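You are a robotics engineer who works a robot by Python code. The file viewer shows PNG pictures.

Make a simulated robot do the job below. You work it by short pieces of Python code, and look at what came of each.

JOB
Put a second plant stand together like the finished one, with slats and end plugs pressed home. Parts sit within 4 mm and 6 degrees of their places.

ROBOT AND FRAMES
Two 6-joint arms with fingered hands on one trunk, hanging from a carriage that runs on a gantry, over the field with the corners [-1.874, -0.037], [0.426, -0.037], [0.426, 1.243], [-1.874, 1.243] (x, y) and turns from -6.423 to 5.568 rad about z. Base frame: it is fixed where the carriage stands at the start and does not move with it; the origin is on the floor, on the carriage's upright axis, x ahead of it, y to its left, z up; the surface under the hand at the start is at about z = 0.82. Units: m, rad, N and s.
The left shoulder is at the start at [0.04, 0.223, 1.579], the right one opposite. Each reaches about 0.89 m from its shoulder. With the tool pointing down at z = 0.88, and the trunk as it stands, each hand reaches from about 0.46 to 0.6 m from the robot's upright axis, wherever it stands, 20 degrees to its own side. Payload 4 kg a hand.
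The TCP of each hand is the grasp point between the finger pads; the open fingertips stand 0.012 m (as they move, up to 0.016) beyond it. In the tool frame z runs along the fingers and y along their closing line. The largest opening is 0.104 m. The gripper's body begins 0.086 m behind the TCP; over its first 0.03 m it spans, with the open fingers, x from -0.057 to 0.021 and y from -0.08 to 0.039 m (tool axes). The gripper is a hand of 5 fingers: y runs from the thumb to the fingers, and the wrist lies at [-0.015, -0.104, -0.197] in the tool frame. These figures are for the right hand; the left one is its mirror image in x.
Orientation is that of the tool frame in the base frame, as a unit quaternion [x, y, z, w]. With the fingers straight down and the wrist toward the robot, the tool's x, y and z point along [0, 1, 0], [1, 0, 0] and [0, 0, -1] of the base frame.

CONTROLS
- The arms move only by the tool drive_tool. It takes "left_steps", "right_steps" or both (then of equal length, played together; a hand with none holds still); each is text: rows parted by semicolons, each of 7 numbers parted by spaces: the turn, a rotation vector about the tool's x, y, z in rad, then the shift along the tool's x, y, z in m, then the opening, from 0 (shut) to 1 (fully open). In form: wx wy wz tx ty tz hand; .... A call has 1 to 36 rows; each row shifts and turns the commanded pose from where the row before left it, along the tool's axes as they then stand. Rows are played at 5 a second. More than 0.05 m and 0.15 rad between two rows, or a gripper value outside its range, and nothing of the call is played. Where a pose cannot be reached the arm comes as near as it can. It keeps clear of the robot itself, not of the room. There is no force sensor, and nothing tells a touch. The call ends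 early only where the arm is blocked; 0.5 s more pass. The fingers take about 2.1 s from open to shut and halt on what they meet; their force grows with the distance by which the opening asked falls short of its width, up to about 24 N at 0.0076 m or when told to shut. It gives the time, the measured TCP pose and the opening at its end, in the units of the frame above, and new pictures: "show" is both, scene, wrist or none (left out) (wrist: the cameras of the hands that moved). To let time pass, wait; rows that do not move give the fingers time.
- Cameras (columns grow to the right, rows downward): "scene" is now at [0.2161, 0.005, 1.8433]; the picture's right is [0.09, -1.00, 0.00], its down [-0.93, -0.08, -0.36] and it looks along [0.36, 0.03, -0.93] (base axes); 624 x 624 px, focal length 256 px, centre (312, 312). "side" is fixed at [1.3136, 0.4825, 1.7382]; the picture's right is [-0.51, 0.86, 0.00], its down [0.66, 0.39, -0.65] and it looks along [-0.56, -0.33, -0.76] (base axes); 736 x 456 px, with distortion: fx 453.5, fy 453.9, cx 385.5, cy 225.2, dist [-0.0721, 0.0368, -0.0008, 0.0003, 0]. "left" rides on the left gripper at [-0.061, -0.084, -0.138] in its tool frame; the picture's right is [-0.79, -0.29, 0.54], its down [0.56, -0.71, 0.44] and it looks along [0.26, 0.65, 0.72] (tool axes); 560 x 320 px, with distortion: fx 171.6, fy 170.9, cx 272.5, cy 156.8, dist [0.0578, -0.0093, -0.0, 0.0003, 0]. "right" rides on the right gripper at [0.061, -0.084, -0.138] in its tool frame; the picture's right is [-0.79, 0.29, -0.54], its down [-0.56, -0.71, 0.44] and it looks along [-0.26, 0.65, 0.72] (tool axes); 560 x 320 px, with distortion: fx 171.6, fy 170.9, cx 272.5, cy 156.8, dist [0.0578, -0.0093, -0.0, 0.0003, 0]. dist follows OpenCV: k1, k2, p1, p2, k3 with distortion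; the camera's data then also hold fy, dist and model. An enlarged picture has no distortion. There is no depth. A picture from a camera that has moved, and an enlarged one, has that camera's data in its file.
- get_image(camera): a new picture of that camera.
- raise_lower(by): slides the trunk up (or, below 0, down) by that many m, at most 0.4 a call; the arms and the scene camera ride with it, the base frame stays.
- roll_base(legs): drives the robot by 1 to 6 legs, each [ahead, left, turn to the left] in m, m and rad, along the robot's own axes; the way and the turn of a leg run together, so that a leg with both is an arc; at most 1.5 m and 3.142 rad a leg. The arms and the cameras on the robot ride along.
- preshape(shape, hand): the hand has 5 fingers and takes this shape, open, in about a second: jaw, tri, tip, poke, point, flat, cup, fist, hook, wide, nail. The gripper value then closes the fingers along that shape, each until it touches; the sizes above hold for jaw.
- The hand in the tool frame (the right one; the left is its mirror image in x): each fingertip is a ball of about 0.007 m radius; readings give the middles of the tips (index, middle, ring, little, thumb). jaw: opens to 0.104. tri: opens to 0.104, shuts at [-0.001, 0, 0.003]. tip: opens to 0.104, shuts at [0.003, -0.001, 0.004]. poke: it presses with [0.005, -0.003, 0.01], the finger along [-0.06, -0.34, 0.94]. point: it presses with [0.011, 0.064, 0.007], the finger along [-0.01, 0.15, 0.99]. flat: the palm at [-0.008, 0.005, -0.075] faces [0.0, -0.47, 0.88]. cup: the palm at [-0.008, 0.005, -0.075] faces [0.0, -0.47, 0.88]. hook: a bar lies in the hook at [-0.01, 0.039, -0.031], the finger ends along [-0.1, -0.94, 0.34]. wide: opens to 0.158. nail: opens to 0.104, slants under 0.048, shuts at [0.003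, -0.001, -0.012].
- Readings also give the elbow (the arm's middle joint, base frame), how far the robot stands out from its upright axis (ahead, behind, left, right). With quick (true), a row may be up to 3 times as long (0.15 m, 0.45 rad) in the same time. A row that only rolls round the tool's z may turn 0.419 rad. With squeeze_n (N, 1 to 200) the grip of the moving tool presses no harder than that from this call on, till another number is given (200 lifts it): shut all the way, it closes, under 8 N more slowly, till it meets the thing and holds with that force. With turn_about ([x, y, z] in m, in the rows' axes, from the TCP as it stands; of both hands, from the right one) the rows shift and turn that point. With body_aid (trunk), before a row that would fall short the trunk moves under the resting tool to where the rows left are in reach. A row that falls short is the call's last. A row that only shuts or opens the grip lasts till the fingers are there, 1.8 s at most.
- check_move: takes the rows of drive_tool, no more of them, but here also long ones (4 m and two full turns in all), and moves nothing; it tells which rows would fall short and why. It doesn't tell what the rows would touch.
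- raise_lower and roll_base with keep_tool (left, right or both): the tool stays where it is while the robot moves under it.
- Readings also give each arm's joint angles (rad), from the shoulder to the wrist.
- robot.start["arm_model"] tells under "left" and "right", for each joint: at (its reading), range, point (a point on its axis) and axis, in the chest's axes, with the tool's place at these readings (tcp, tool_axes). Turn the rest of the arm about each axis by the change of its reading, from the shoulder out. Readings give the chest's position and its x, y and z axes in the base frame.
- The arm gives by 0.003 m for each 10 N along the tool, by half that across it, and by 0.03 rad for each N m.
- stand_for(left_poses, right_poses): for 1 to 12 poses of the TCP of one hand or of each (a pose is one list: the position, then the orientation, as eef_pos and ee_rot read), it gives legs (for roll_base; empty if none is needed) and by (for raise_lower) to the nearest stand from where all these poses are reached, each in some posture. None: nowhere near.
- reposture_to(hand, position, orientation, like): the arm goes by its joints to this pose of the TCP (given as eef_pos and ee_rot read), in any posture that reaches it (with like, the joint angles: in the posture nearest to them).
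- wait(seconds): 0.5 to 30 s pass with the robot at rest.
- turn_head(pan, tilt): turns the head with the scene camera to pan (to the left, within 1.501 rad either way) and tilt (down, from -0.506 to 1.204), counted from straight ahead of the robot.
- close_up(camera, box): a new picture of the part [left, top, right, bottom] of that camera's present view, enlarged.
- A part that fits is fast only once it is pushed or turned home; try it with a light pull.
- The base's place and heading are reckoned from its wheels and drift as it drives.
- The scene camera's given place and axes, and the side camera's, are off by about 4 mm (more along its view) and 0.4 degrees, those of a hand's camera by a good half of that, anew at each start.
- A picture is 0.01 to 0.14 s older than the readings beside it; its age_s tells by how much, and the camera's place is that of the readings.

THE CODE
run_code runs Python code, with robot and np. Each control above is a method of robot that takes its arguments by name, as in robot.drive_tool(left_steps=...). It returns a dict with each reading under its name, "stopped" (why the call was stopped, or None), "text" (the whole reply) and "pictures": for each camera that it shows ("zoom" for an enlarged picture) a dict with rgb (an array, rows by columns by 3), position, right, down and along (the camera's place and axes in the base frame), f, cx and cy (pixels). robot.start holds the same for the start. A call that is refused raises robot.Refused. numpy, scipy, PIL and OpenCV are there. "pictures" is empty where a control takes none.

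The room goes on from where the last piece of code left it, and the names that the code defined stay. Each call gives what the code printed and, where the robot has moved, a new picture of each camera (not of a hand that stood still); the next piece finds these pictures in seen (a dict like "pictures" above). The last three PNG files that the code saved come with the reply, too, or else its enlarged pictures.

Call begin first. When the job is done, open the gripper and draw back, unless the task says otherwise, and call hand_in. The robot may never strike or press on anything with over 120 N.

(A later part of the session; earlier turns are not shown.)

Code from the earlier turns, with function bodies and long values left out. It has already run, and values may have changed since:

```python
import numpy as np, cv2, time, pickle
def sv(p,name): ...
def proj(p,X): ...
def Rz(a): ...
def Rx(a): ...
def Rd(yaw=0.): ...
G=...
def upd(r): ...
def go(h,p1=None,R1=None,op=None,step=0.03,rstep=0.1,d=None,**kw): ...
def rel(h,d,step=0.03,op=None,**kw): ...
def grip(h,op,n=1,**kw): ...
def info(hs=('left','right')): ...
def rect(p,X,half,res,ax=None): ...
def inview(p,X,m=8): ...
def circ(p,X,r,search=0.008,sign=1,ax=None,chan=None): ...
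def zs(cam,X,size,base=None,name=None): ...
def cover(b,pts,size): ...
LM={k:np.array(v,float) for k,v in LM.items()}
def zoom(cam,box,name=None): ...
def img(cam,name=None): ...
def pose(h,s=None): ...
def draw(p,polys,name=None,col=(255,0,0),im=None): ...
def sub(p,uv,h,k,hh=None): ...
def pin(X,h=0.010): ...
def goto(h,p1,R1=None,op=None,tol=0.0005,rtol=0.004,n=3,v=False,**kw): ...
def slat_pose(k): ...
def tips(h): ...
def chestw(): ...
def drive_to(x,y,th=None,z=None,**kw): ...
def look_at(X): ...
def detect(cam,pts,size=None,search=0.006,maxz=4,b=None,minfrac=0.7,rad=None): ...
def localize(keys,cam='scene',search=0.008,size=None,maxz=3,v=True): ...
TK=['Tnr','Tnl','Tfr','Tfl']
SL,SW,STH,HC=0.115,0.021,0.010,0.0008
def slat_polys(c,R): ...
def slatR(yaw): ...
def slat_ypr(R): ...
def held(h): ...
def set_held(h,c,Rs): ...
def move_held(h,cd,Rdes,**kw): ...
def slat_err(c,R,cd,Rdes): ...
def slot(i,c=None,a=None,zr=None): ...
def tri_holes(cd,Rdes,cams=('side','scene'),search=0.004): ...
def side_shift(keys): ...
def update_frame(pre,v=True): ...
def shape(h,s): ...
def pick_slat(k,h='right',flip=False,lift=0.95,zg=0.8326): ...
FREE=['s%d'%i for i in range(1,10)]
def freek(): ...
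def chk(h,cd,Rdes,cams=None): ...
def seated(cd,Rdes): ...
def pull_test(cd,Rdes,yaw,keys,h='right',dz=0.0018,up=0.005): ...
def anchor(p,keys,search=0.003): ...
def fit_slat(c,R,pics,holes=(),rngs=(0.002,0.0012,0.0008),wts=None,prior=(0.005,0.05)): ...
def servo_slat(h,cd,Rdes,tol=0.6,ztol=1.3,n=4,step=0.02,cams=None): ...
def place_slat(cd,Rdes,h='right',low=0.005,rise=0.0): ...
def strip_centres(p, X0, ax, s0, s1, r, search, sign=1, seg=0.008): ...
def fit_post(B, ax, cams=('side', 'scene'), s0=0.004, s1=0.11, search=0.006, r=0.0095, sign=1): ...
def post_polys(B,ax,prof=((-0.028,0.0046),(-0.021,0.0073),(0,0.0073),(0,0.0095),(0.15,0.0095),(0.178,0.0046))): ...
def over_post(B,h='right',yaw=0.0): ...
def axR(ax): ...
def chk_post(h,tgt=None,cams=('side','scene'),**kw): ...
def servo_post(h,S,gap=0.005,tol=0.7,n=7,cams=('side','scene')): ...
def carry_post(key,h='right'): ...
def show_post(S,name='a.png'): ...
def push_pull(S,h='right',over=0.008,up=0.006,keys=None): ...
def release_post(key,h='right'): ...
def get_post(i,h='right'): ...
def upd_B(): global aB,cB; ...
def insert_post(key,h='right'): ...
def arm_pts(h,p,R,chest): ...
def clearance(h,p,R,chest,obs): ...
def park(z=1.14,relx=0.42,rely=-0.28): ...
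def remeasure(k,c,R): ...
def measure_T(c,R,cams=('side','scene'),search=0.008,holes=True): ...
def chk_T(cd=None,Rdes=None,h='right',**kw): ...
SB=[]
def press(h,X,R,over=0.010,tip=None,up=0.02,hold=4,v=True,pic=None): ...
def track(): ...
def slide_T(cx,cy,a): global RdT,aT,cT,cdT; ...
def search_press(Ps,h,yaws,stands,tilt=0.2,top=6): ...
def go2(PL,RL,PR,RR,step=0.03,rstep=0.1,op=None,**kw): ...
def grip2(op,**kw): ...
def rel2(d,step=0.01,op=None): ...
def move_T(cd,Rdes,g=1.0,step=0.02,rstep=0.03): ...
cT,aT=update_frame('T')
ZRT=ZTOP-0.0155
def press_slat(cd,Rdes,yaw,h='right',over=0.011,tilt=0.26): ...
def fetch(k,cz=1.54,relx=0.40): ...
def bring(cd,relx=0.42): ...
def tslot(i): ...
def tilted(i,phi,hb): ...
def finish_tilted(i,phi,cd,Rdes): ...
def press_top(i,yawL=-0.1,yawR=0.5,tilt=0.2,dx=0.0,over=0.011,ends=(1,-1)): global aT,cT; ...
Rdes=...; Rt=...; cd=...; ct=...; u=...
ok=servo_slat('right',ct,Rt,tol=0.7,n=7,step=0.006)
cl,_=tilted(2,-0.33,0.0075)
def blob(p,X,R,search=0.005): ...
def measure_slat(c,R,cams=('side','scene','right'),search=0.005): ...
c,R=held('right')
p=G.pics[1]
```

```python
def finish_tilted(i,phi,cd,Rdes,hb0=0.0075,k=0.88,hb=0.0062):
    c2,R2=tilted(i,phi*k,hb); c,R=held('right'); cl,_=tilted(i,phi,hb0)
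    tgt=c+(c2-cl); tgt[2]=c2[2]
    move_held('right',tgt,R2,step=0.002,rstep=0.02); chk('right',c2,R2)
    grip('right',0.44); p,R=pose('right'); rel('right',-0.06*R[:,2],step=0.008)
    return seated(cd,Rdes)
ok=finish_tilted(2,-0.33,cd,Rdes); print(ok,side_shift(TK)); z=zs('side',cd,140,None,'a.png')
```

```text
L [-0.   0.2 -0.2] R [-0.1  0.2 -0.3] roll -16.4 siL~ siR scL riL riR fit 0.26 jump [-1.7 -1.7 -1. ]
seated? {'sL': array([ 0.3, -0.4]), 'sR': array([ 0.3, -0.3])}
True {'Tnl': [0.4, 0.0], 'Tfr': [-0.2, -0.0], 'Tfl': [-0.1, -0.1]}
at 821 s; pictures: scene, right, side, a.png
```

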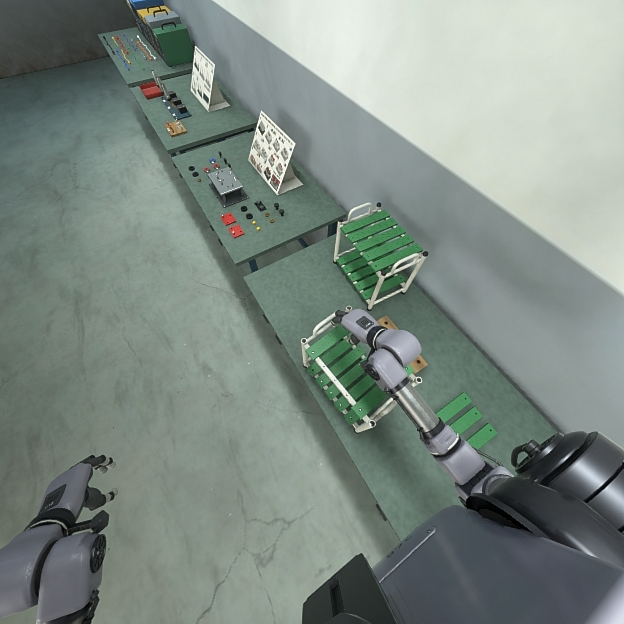

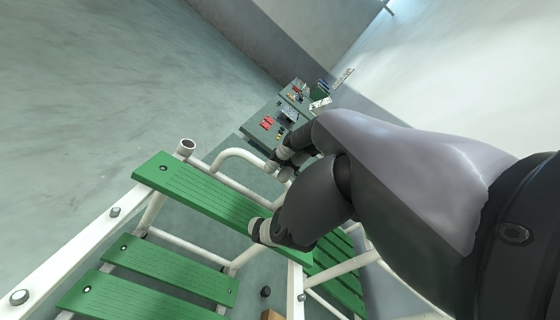

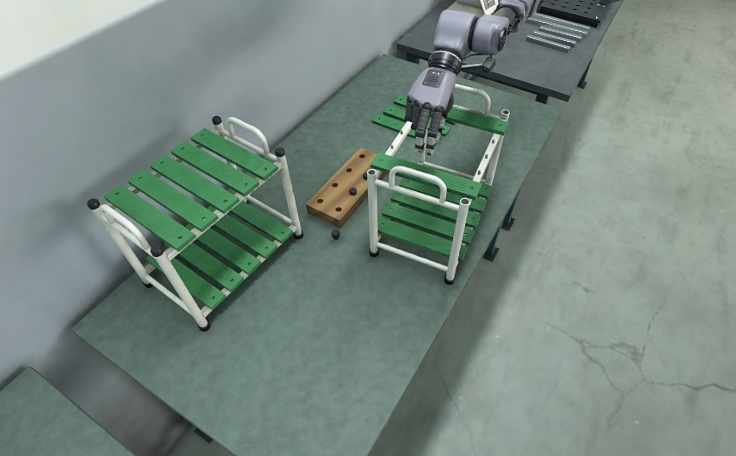

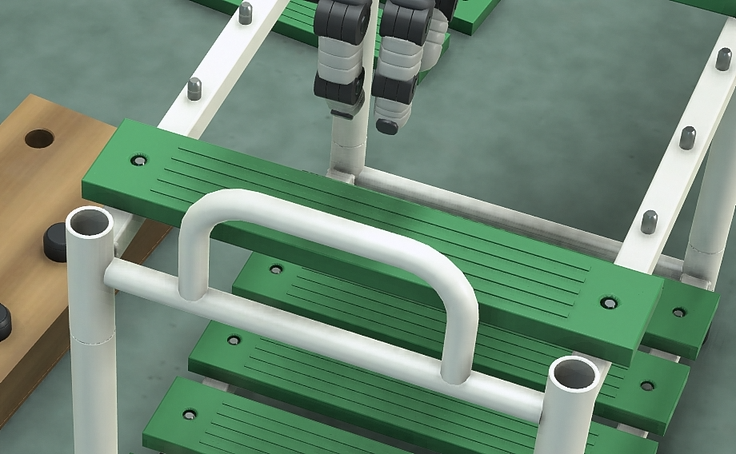

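```python
press_top(2,yawL=0.0,yawR=0.0,tilt=0.26,dx=-0.002)
park(1.2); c,a=slat_pose('s6')
drive_to(c[0]-0.40,c[1]+0.28,0); drive_to(c[0]-0.40,c[1]+0.28,0,z=1.54); look_at(c+[0.1,0.1,0]); localize(freek()+SB,maxz=2)
R=Rd(0)@Rx(-0.1); tip=np.array([0.0053,-0.0015,0.0035])-0.007*R[2]; P=c+[0,0,0.0005]-R@tip
goto('right',P+[0,0,0.015],R,n=2,tol=0.001); rel('right',[0,0,-0.0175],step=0.004); print((pose('right')[0]-P)*1e3)
rel('right',[0.03,0,0],step=0.005); rel('right',[0,0,0.05],step=0.01)
def redetect(k,d,search=0.012):
    D=detect('side',{k+s:LM[k+s]+d for s in 'LR'},search=search,minfrac=0.5,rad=0.0036)
    if len(D)<2: D={**detect('scene',{k+s:LM[k+s]+d for s in 'LR'},search=search,minfrac=0.5,rad=0.0036),**D}
    print(k,{kk:D[kk]['X'] for kk in D})
    if len(D)==2 and abs(np.linalg.norm(D[k+'L']['X']-D[k+'R']['X'])-0.2)<0.002:
        for kk in D: LM[kk]=D[kk]['X']
        return True
print(redetect('s6',np.array([0.027,0,0]))); z=zs('side',c,140,None,'b.png')
```

```text
press dev [ 3.6  1.  -0.9] F~34 tip [0.0054, -0.0005, 0.0031] []
  press dev [ 3.7  2.2 -0.6] F~35 tip [0.005, -0.0013, 0.0021] []
frame T ['Tnl', 'Tfr', 'Tfl'] moved [-0.  -0.2] -0.0005 res 0.32
seated? {'sL': array([-0.3, -0. ]), 'sR': array([-0.2,  0.1])}
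pressed 2
localize ['sB0R', 'sB3R', 'sB4R', 's6L'] shift mm [ 0.7 -0.6] rot 0.0008 res max 0.32 off [-0.0003  0.0003  0.0005]
[ 0.5702 -1.5281 -0.9439]
s6 {}
None
at 857 s; pictures: scene, right, left, side, a.png, b.png
```

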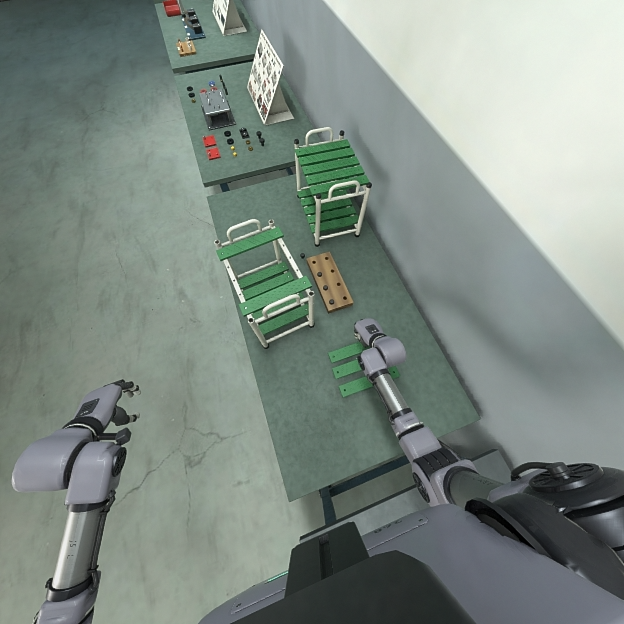

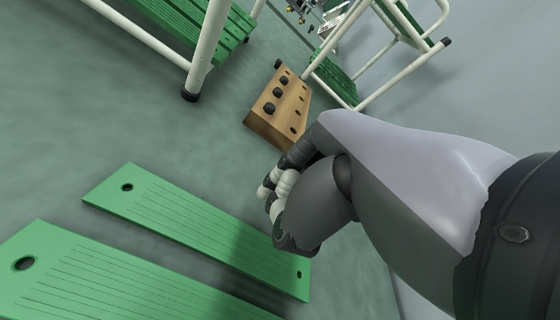

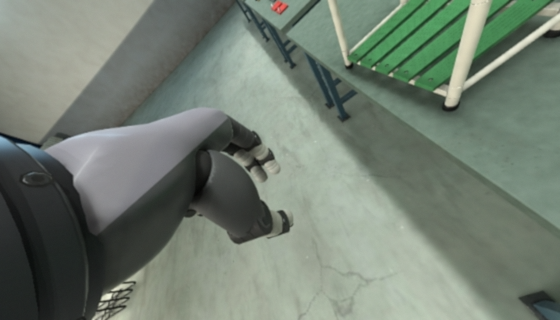

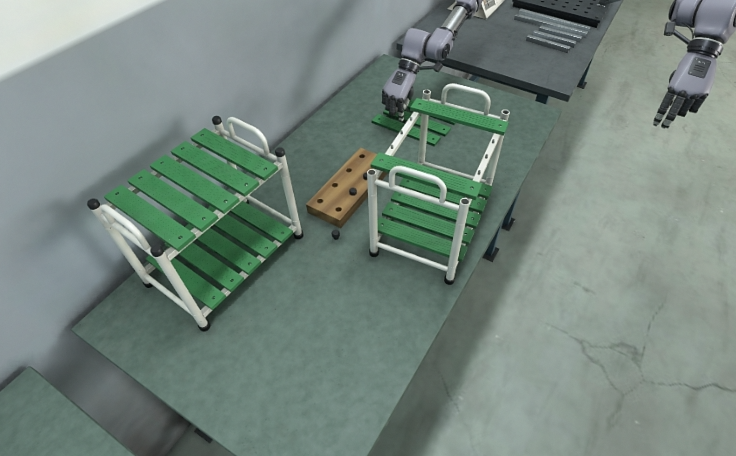

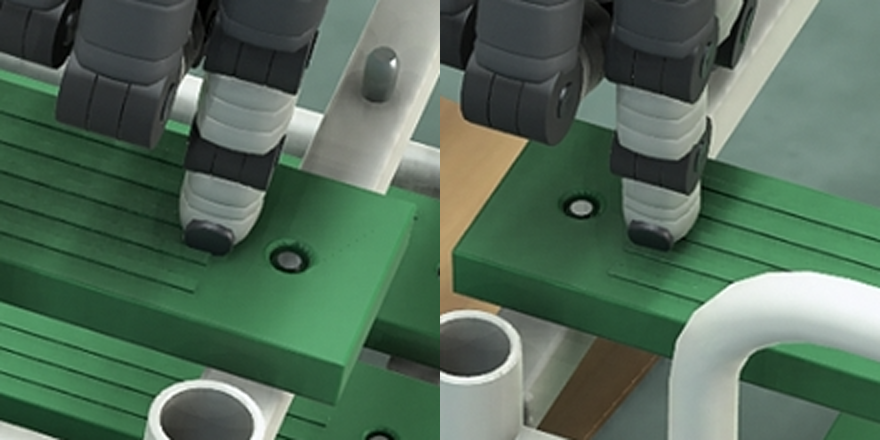

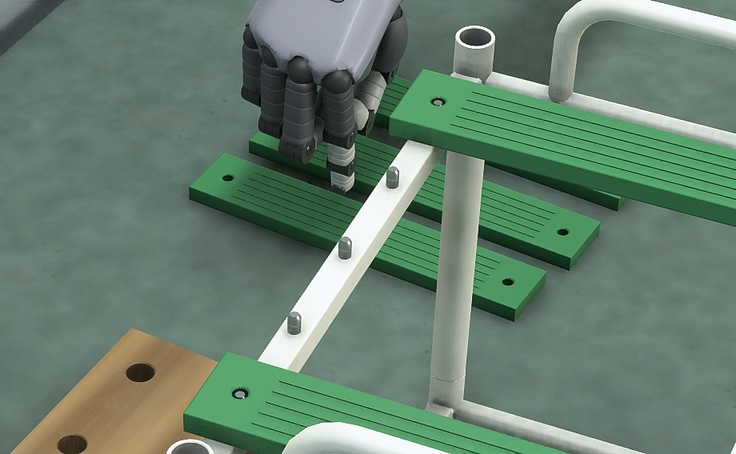

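```python
import inspect
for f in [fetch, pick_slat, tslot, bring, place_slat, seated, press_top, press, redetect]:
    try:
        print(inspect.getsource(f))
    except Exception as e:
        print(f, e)
info()
print(FREE)
for k in LM: print(k, np.round(LM[k],4) if not isinstance(LM[k],dict) else LM[k])
```

```text
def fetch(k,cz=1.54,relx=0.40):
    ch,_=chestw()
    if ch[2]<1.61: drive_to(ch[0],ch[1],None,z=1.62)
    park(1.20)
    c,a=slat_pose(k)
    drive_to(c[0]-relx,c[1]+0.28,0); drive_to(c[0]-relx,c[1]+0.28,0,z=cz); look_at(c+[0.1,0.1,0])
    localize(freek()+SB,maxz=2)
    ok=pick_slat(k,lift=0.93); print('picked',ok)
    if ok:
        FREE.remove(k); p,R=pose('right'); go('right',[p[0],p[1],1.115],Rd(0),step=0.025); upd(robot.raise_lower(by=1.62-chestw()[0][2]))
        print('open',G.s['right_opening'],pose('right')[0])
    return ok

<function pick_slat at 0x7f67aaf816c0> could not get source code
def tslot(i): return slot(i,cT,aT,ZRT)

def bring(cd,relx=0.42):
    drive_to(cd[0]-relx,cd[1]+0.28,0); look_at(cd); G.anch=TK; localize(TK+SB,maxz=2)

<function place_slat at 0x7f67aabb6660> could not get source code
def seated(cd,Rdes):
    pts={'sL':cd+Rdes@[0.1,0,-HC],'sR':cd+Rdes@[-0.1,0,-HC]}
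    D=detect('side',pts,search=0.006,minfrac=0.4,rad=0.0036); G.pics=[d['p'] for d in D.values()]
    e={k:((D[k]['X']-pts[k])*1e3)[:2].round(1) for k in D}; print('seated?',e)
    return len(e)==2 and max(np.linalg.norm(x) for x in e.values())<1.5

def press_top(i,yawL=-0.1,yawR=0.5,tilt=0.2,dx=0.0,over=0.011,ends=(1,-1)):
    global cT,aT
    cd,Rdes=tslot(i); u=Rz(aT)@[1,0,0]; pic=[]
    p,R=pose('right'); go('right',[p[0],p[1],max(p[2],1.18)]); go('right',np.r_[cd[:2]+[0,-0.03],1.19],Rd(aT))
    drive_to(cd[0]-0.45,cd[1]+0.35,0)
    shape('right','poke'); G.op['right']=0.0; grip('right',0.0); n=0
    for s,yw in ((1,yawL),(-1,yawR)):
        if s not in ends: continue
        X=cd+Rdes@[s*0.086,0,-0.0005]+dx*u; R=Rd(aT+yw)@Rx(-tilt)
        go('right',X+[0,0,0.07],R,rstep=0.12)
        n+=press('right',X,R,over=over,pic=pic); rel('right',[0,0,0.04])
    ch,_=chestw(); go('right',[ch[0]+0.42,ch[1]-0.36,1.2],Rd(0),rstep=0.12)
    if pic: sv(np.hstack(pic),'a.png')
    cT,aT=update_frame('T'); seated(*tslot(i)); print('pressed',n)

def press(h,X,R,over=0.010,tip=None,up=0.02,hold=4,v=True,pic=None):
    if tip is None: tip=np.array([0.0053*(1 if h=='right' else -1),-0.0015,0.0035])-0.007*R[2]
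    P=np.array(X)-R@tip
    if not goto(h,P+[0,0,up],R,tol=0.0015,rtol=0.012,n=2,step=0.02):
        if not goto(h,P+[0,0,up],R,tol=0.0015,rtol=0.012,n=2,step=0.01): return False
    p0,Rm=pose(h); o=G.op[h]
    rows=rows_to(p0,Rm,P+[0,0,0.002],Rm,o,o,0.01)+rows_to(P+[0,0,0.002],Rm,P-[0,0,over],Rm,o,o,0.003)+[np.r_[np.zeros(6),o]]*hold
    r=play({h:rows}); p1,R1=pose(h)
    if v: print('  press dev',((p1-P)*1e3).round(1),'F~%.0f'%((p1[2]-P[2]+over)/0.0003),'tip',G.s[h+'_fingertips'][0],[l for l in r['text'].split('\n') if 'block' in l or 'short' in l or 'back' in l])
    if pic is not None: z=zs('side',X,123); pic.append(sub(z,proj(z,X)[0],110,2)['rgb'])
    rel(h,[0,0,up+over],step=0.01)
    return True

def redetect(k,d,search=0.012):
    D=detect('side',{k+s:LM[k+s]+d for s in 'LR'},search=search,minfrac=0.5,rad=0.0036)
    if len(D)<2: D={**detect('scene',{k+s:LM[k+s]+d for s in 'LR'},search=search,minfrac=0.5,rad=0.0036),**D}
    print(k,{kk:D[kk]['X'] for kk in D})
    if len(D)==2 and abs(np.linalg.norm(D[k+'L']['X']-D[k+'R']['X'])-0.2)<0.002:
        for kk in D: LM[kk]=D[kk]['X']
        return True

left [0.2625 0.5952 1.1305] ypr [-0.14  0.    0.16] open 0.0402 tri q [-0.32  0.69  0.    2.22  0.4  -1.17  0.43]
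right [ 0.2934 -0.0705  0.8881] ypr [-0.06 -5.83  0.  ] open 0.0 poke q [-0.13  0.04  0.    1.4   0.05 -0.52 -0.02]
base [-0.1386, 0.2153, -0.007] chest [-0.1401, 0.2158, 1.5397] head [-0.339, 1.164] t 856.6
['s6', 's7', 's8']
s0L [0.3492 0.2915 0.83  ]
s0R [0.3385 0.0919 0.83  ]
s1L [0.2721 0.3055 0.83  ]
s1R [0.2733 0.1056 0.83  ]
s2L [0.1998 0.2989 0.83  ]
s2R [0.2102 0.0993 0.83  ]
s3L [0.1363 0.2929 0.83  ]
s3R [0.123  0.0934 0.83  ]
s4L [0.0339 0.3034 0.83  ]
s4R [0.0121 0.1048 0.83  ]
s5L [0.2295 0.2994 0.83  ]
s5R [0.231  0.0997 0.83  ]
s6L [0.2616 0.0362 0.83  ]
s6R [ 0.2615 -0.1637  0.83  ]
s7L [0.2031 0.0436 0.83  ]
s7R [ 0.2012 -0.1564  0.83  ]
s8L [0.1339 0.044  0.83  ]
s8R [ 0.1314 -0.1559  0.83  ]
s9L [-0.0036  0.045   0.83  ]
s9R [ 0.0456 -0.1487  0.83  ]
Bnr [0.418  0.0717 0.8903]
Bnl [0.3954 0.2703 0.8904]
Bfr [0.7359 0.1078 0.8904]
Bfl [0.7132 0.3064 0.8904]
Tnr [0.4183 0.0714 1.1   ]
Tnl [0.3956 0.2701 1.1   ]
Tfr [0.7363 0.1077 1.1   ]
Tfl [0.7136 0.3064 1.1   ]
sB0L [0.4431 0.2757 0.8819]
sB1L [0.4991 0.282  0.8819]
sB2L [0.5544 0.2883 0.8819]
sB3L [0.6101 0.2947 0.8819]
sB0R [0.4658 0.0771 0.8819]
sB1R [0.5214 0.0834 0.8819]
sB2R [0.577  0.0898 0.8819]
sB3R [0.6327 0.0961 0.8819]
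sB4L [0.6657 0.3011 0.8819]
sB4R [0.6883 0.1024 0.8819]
at 857 s; pictures: none, as the robot has not moved
```

```python
import os
txt={fn:open('/workdir/'+fn).read() for fn in os.listdir('/workdir') if fn.endswith('.py')}
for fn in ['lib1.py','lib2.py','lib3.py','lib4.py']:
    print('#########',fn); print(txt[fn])
sv(img('side')['rgb'],'a.png'); sv(img('scene')['rgb'],'b.png')
```

```text
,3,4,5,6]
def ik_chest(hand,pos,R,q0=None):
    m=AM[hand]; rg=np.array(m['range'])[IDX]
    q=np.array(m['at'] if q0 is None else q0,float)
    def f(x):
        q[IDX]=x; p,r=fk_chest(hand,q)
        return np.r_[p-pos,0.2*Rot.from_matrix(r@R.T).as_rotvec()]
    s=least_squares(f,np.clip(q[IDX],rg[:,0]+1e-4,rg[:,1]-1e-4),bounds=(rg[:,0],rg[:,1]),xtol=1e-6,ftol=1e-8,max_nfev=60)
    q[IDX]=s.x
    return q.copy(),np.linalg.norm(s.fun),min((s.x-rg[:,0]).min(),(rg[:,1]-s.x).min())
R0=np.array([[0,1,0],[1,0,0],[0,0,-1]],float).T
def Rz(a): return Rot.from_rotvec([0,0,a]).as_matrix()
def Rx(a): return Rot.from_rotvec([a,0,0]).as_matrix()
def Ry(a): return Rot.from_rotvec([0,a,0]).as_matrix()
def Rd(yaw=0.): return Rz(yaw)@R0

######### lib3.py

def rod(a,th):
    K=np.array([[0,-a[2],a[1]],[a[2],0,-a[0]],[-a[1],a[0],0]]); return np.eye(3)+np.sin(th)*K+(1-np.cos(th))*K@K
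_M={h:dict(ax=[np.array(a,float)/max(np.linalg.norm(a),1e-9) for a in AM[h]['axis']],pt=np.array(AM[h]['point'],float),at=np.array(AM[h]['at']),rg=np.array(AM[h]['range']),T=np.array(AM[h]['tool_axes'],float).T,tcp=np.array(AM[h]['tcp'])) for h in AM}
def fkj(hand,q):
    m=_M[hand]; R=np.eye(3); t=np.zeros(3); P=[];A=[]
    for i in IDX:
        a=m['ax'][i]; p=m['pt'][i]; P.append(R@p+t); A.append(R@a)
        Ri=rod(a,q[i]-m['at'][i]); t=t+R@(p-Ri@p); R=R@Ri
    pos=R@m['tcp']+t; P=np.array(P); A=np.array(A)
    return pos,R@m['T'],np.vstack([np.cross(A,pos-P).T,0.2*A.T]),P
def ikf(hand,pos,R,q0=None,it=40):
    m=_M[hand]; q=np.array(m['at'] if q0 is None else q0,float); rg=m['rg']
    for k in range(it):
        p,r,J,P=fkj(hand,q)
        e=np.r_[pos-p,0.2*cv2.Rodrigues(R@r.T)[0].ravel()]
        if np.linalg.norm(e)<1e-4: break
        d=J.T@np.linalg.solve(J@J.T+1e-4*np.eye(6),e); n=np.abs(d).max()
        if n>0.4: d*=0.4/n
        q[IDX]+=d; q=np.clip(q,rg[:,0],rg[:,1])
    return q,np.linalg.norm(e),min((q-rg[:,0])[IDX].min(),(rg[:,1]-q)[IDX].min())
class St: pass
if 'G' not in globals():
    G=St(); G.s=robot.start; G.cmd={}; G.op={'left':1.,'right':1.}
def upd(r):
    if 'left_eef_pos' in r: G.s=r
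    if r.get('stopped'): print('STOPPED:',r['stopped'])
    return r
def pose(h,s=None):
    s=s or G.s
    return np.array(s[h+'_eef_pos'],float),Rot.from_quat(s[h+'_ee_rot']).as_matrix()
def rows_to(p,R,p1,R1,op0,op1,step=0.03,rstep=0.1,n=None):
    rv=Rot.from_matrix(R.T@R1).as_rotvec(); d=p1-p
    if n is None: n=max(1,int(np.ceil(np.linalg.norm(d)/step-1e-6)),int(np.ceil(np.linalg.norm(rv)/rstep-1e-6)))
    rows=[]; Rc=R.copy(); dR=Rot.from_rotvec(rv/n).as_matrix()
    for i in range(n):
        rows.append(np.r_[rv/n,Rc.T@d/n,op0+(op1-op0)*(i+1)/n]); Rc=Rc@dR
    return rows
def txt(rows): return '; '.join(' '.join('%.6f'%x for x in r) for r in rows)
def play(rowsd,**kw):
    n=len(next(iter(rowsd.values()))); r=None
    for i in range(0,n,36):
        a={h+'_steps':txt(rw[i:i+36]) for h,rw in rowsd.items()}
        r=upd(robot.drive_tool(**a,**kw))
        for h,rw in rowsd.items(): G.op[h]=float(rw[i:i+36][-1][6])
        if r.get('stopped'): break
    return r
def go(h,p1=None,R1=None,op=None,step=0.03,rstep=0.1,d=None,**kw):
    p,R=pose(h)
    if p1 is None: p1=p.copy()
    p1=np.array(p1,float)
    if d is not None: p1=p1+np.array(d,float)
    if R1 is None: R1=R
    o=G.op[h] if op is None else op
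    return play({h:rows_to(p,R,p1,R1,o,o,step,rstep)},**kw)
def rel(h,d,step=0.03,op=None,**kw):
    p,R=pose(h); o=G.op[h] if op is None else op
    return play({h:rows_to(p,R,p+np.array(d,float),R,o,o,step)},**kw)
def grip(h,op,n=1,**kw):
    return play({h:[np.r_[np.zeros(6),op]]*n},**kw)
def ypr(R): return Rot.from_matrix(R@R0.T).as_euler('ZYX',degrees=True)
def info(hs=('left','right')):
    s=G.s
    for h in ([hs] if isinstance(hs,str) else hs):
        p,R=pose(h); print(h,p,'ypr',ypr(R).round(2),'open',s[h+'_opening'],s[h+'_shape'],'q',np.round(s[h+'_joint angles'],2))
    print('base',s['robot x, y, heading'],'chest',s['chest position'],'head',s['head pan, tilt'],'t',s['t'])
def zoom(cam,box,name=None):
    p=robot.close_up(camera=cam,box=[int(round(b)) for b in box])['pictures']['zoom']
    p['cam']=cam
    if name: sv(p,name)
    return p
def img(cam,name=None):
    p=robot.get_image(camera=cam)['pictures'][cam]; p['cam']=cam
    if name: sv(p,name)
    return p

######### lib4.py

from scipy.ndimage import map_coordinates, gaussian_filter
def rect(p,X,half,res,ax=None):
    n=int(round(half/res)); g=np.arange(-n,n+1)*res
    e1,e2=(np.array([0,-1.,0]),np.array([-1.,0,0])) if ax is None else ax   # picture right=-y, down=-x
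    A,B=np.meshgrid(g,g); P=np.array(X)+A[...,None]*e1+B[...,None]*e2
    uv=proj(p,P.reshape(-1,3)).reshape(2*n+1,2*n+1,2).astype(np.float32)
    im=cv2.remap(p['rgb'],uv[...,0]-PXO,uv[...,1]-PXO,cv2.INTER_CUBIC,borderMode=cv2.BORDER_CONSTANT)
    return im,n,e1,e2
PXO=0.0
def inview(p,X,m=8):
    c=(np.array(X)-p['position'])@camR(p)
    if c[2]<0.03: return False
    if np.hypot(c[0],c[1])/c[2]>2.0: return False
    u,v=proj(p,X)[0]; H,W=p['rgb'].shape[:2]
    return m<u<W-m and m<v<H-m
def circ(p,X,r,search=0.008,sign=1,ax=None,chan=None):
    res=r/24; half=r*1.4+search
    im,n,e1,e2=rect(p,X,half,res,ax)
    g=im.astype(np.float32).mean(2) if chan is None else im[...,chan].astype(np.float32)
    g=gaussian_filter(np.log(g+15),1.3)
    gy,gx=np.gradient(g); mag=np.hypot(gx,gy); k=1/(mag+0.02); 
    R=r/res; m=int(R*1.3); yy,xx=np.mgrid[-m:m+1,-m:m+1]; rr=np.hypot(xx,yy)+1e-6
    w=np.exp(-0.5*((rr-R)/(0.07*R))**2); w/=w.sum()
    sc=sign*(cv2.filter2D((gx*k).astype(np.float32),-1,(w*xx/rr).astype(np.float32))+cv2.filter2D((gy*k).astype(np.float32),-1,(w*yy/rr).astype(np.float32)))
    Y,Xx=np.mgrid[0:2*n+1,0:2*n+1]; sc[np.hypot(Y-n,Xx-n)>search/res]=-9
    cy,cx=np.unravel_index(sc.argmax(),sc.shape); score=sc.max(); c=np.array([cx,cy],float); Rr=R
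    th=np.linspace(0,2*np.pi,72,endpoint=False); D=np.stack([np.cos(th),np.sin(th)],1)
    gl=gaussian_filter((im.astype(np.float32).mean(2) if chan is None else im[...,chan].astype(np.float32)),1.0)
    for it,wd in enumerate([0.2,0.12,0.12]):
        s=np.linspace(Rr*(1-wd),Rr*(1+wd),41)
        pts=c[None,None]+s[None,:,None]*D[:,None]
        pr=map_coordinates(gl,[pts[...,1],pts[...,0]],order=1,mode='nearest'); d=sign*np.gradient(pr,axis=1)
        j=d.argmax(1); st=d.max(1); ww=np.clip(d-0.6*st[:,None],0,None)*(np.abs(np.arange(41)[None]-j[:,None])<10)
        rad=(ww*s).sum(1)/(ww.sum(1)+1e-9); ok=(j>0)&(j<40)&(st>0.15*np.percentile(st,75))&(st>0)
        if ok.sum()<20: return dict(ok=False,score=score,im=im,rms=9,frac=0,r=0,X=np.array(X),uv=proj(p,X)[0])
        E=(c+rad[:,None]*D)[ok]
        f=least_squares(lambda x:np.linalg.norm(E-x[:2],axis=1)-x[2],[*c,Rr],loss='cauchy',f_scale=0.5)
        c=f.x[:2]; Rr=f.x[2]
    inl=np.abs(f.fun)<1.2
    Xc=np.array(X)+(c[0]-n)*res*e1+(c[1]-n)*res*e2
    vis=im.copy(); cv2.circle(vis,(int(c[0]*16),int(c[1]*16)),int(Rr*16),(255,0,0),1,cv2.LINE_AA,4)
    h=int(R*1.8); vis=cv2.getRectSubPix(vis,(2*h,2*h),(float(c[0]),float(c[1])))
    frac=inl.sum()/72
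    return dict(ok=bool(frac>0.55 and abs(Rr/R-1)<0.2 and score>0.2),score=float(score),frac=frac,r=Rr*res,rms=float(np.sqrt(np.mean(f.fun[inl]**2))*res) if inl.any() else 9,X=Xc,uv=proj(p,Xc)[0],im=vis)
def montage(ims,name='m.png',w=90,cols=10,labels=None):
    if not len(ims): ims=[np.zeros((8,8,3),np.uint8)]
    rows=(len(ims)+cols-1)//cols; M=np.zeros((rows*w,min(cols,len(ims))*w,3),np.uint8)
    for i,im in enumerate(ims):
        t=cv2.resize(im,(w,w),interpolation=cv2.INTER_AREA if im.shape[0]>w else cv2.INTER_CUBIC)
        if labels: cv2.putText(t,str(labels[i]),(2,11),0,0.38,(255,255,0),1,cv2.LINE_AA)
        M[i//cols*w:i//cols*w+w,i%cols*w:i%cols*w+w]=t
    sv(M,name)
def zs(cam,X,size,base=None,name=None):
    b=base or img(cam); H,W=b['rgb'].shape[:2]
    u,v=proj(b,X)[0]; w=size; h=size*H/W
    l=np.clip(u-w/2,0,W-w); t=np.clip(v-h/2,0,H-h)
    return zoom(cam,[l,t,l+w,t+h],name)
at 857 s; pictures: a.png, b.png
```

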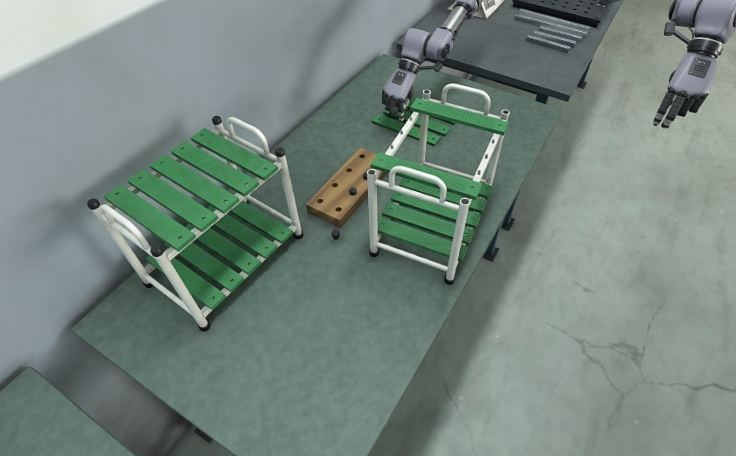

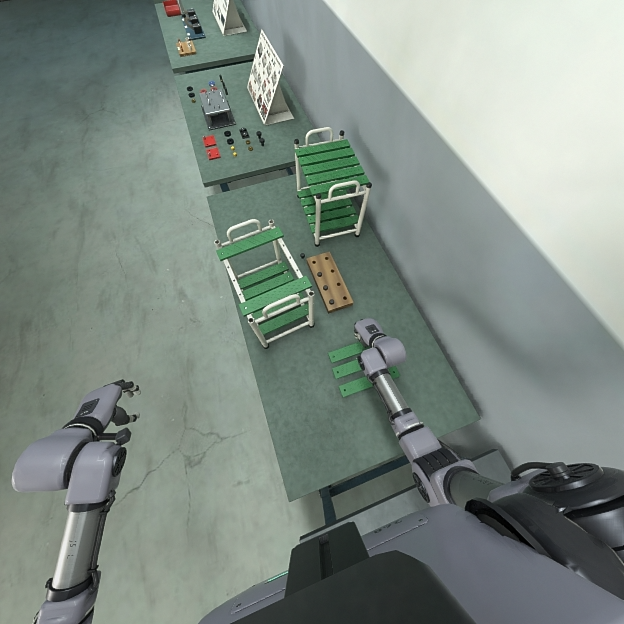

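```python
def txt(rows): return '; '.join(' '.join('%.6f'%x for x in r) for r in rows)
src='''
def pick_slat(k,h='right',flip=False,lift=0.95,zg=0.8326,off=0.0,op=0.52):
    c,a=slat_pose(k)
    if flip: a+=np.pi
    c=c+Rz(a)@[off,0,0]
    Rg=Rd(a)@Rx(-0.015)
    shape(h,'tri')
    if not goto(h,[c[0],c[1],0.87],Rg,op=op,n=2,tol=0.0015,rtol=0.01,step=0.03): return False
    goto(h,[c[0],c[1],0.846],Rg,n=2,tol=0.001,rtol=0.006,step=0.01)
    goto(h,[c[0],c[1],0.839],Rg,n=1,tol=0.001,rtol=0.006,step=0.01)
    for t in range(3):
        goto(h,[c[0],c[1],zg+0.0006*t],Rg,n=1,step=0.004)
        for i in range(2):
            dz=pose(h)[0][2]-(zg+0.0006*t)
            if 0.003>dz>0.0007: rel(h,[0,0,-dz*0.8])
        grip(h,0,squeeze_n=200); o=G.s[h+'_opening']; print('grip',o,pose(h)[0]-c,tips(h)[[0,1,4],2])
        if 0.028<o<0.041: break
        grip(h,op); rel(h,[0,0,0.005])
    set_held(h,c+[0,0,HC],slatR(a))
    rel(h,[0,0,0.016],step=0.008)
    c0,R0_=held(h); c1,R1=measure_slat(c0,R0_,('side','scene',h),search=0.006)
    print('lifted',((c1-c0)*1e3).round(1),slat_ypr(R1).round(1),G.got,'fit %.2f'%G.m,'open',G.s[h+'_opening'])
    if len(G.got.split())<2 or not 0.027<G.s[h+'_opening']<0.041 or np.linalg.norm(c1-c0)>0.008: return False
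    set_held(h,c1,R1); p,R=pose(h); go(h,[p[0],p[1],lift],step=0.02)
    return True
'''
open('/workdir/lib17.py','w').write(src); exec(src)
go('right',[0.27,-0.10,1.0],Rd(0))
c,a=slat_pose('s8'); print(c,a)
drive_to(c[0]-0.40,c[1]+0.28,0); look_at(c+[0.1,0.1,0])
go('right',[0.13,-0.2,1.0],Rd(0))
localize(freek()+SB,maxz=2)
for k in FREE:
    D=detect('scene',{k+s:LM[k+s] for s in 'LR'},search=0.008,minfrac=0.5,rad=0.0036); print(k,{kk:((D[kk]['X']-LM[kk])*1e3).round(1) for kk in D})
    D=detect('side',{k+s:LM[k+s] for s in 'LR'},search=0.008,minfrac=0.5,rad=0.0036); print(k,{kk:((D[kk]['X']-LM[kk])*1e3).round(1) for kk in D})
info()
```

```text
[ 0.1327 -0.056   0.83  ] -0.012911720189865711
localize ['s6L', 'sB4R', 's6R', 's7L', 's7R', 's8R'] shift mm [-0.4 -0.4] rot -0.0004 res max 2.21 off [-0.0006  0.      0.    ]
s6 {'s6L': array([ 2.4, -0.3,  0. ]), 's6R': array([ 1.3, -0.1,  0. ])}
s6 {'s6L': array([ 2.9, -0.2,  0. ]), 's6R': array([ 1.7, -0.1,  0. ])}
s7 {'s7L': array([-0.1, -0.1,  0. ]), 's7R': array([-0.1,  0.2,  0. ])}
s7 {'s7L': array([ 0.4, -0.3,  0. ]), 's7R': array([ 0.3, -0. ,  0. ])}
s8 {'s8L': array([-0.2, -0.1,  0. ]), 's8R': array([0.1, 0.2, 0. ])}
s8 {'s8R': array([0.3, 0. , 0. ])}
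left [0.1316 0.6065 1.1321] ypr [ 0.16 -0.    0.16] open 0.0402 tri q [-0.32  0.68  0.    2.22  0.4  -1.17  0.43]
right [ 0.1292 -0.2008  0.999 ] ypr [-0.32  0.24  0.24] open 0.0 poke q [-0.3   0.54  0.    1.8   0.42 -0.83  0.16]
base [-0.2647, 0.2236, 0.001] chest [-0.2669, 0.2246, 1.5401] head [-0.349, 1.168] t 861.8
at 862 s; pictures: scene, right, left, side, 2010_zoom.png, 2012_zoom.png, 2014_zoom.png
```

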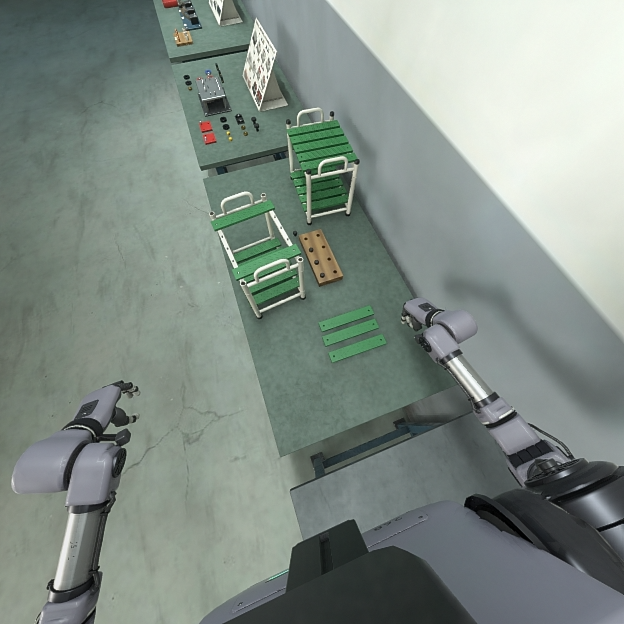

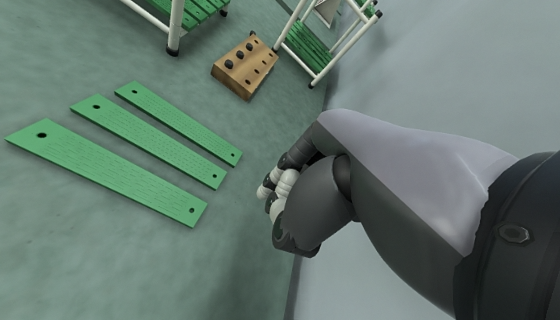

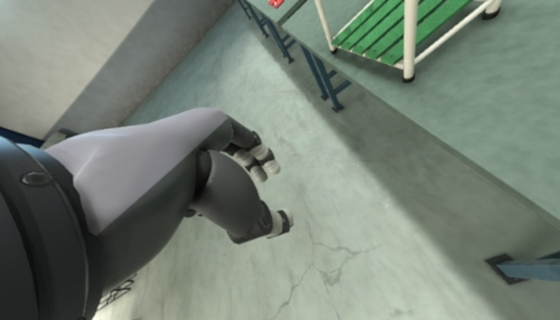

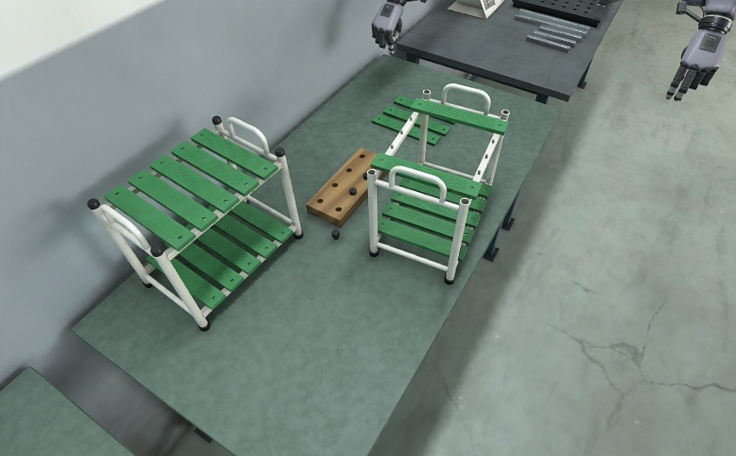

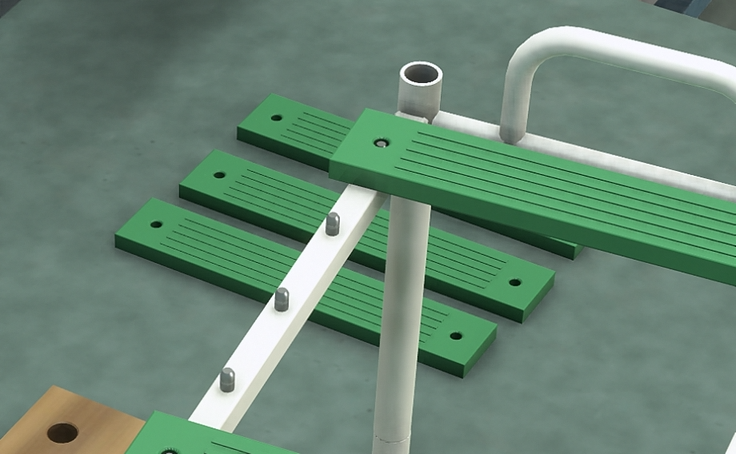

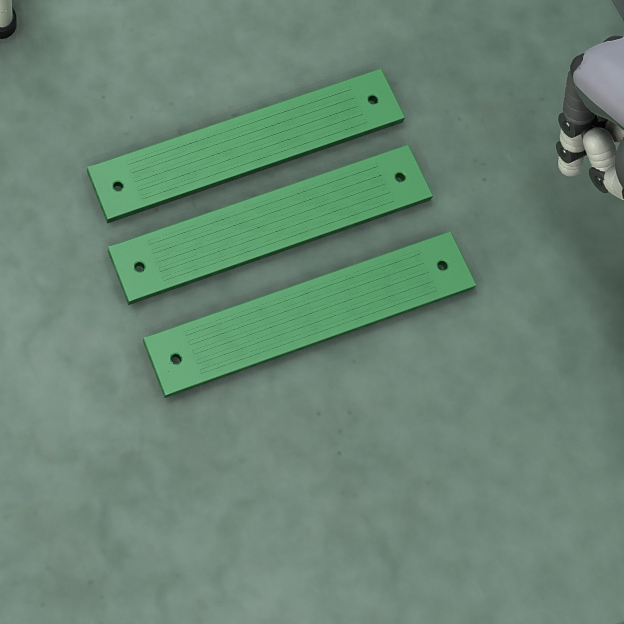

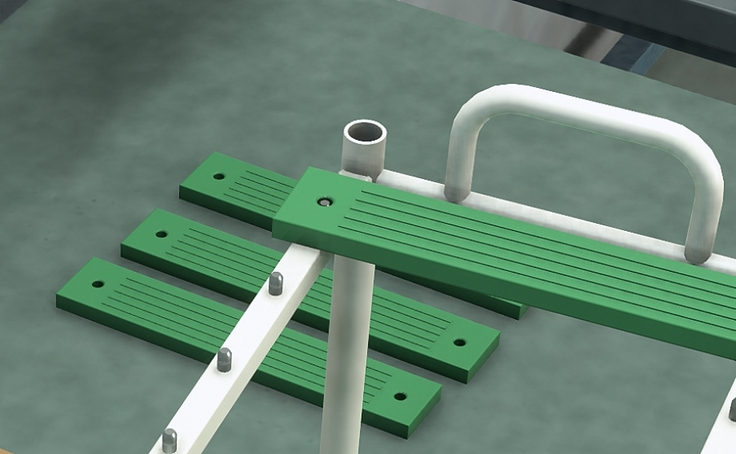

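```python
redetect('s6',np.array([0.002,0,0]))
ok=pick_slat('s8',lift=0.93); print('picked',ok)
if ok:
    FREE.remove('s8'); p,R=pose('right'); go('right',[p[0],p[1],1.115],Rd(0),step=0.025); upd(robot.raise_lower(by=1.62-chestw()[0][2]))
    print('open',G.s['right_opening'],pose('right')[0])
    cd,Rdes=tslot(-1); bring(cd); print(cd,held('right')[0])
info()
```

```text
s6 {'s6L': array([0.2645, 0.036 , 0.83  ]), 's6R': array([ 0.2632, -0.1638,  0.83  ])}
grip 0.033 [0.0017 0.0003 0.0044] [0.8309 0.8299 0.8309]
lifted [ 2.5 -1.1 -0.4] [-0.3  1.   0.4] siR scL scR riL riR fit 0.25 open 0.033
picked True
open 0.0317 [ 0.1325 -0.0547  1.1957]
localize ['Tnl', 'Tfl', 'sB0L', 'sB2L', 'sB4L', 'sB4R', 'Tfr'] shift mm [0.1 1. ] rot 0.0003 res max 0.45 off [-0.0005  0.0008  0.0003]
[0.5103 0.1826 1.0945] [0.4944 0.1793 1.1917]
left [0.4957 0.8415 1.2116] ypr [0.02 0.16 0.16] open 0.0402 tri q [-0.32  0.68  0.    2.22  0.4  -1.17  0.43]
right [0.4936 0.1806 1.1957] ypr [-0.31  0.    0.16] open 0.0317 tri q [-0.18  0.05  0.    2.23  0.04 -1.4   0.03]
base [0.0964, 0.4617, 0.001] chest [0.0941, 0.4596, 1.6204] head [-0.583, 1.119] t 880.4
at 880 s; pictures: scene, right, left, side, 2033_zoom.png, 2040_zoom.png, 2041_zoom.png
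```

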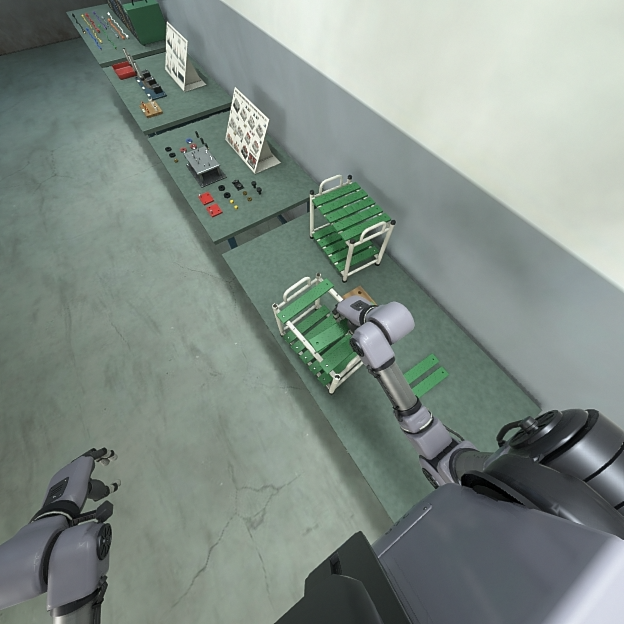

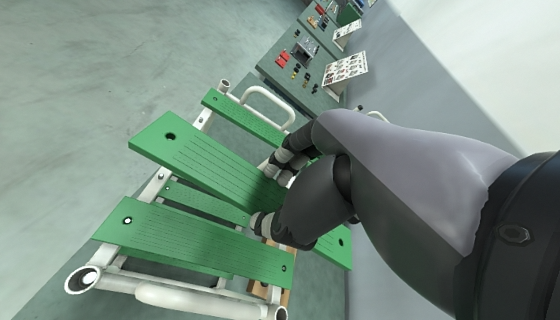

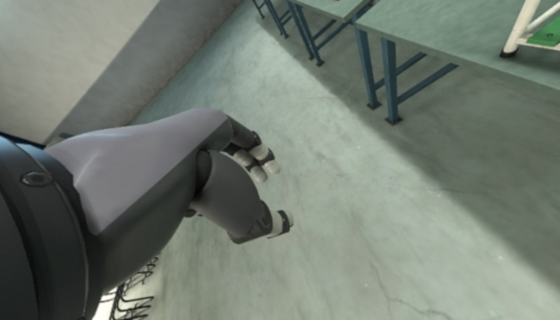

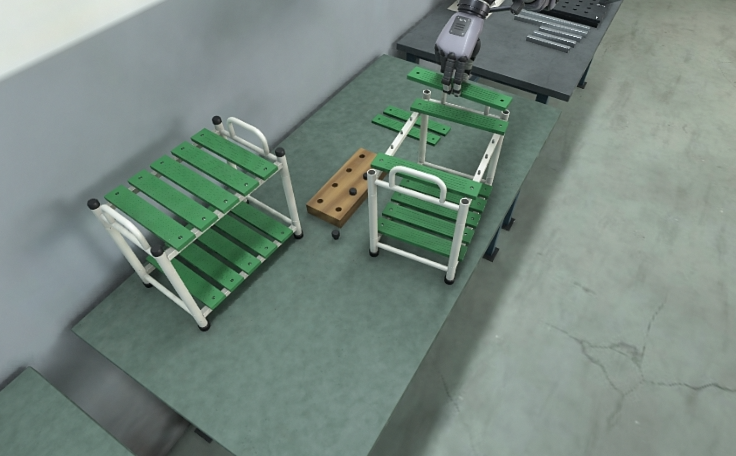

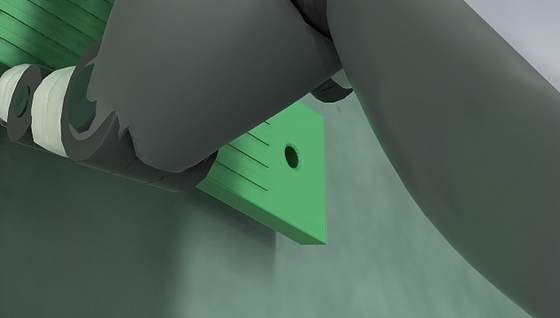

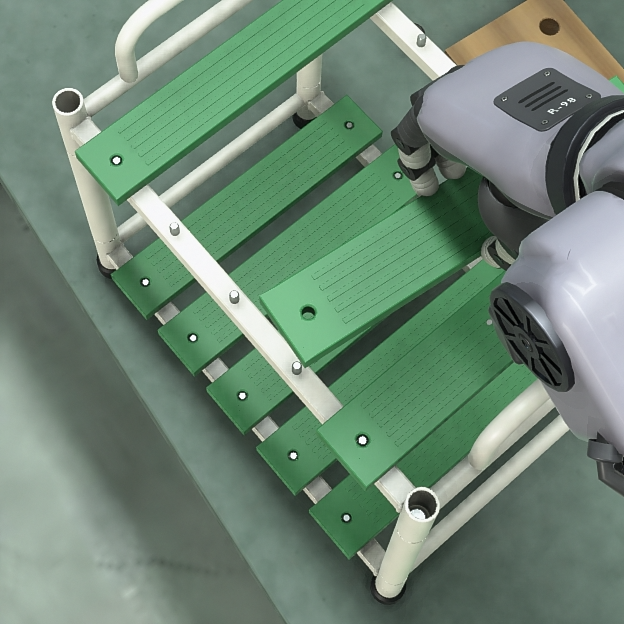

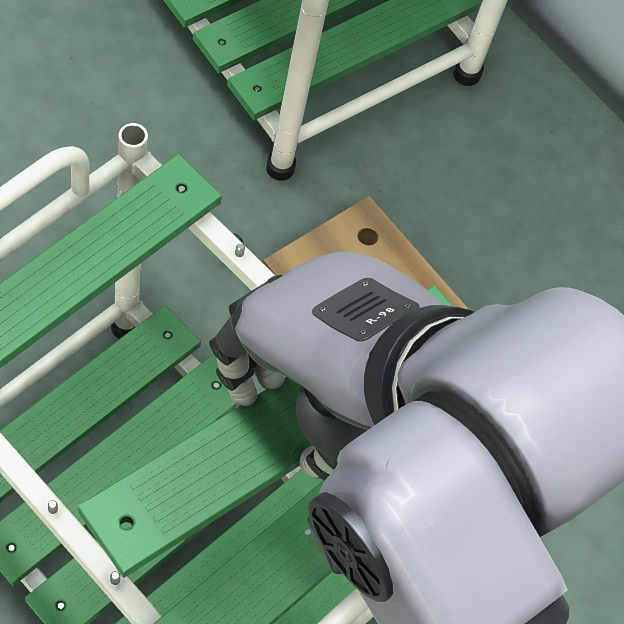

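```python
cT,aT=update_frame('T'); cd,Rdes=tslot(-1)
ok=place_slat(cd,Rdes,low=0.0055); print(ok)
zs('side',cd,160,name='a.png'); info('right')
```

```text
frame T ['Tnr', 'Tfr', 'Tfl'] moved [0.  0.1] 0.0000 res 0.31
  L [0.1 0.6 0.5] R [-3.1  0.2  1.6] roll -0.1 siL siR scL riL riR fit 0.17 jump [-1.6  1.2  2. ]
  L [-1.  -0.6  0.7] R [-0.  -0.5  0.7] roll -0.4 siL siR scL riL riR fit 0.19 jump [-1.  -0.4 -1.7]
  L [-0.5 -0.8  0.5] R [ 0.6 -0.7  0.5] roll -0.1 siL siR scL riL riR fit 0.21 jump [ 1.8 -1.4  1.4]
  L [-0.4  0.2 -1.4] R [-0.6  0.2 -0.8] roll 0.2 siL siR scL riL riR fit 0.14 jump [-0.5  1.9  0.2]
  L [-0.2  0.1  0. ] R [-0.2  0.1  0.4] roll 0.8 siL siR scL~ riL riR fit 0.23 jump [ 0.5 -0.2 -0.8]
  L [1.7 0.8 8.7] R [-1.7  0.5  8.9] roll -0.4 siL siR scL riL riR fit 0.18 jump [-0.4 -0.7  2.1]
not engaged
False
right [0.5105 0.1841 1.1041] ypr [ 6.02 -1.64  0.24] open 0.032 tri q [-0.21  0.07  0.    1.95  0.13 -1.08 -0.09]
base [0.0963, 0.4617, 0.001] chest [0.0942, 0.4595, 1.6205] head [-0.583, 1.119] t 885.6
at 886 s; pictures: scene, right, side, a.png
```

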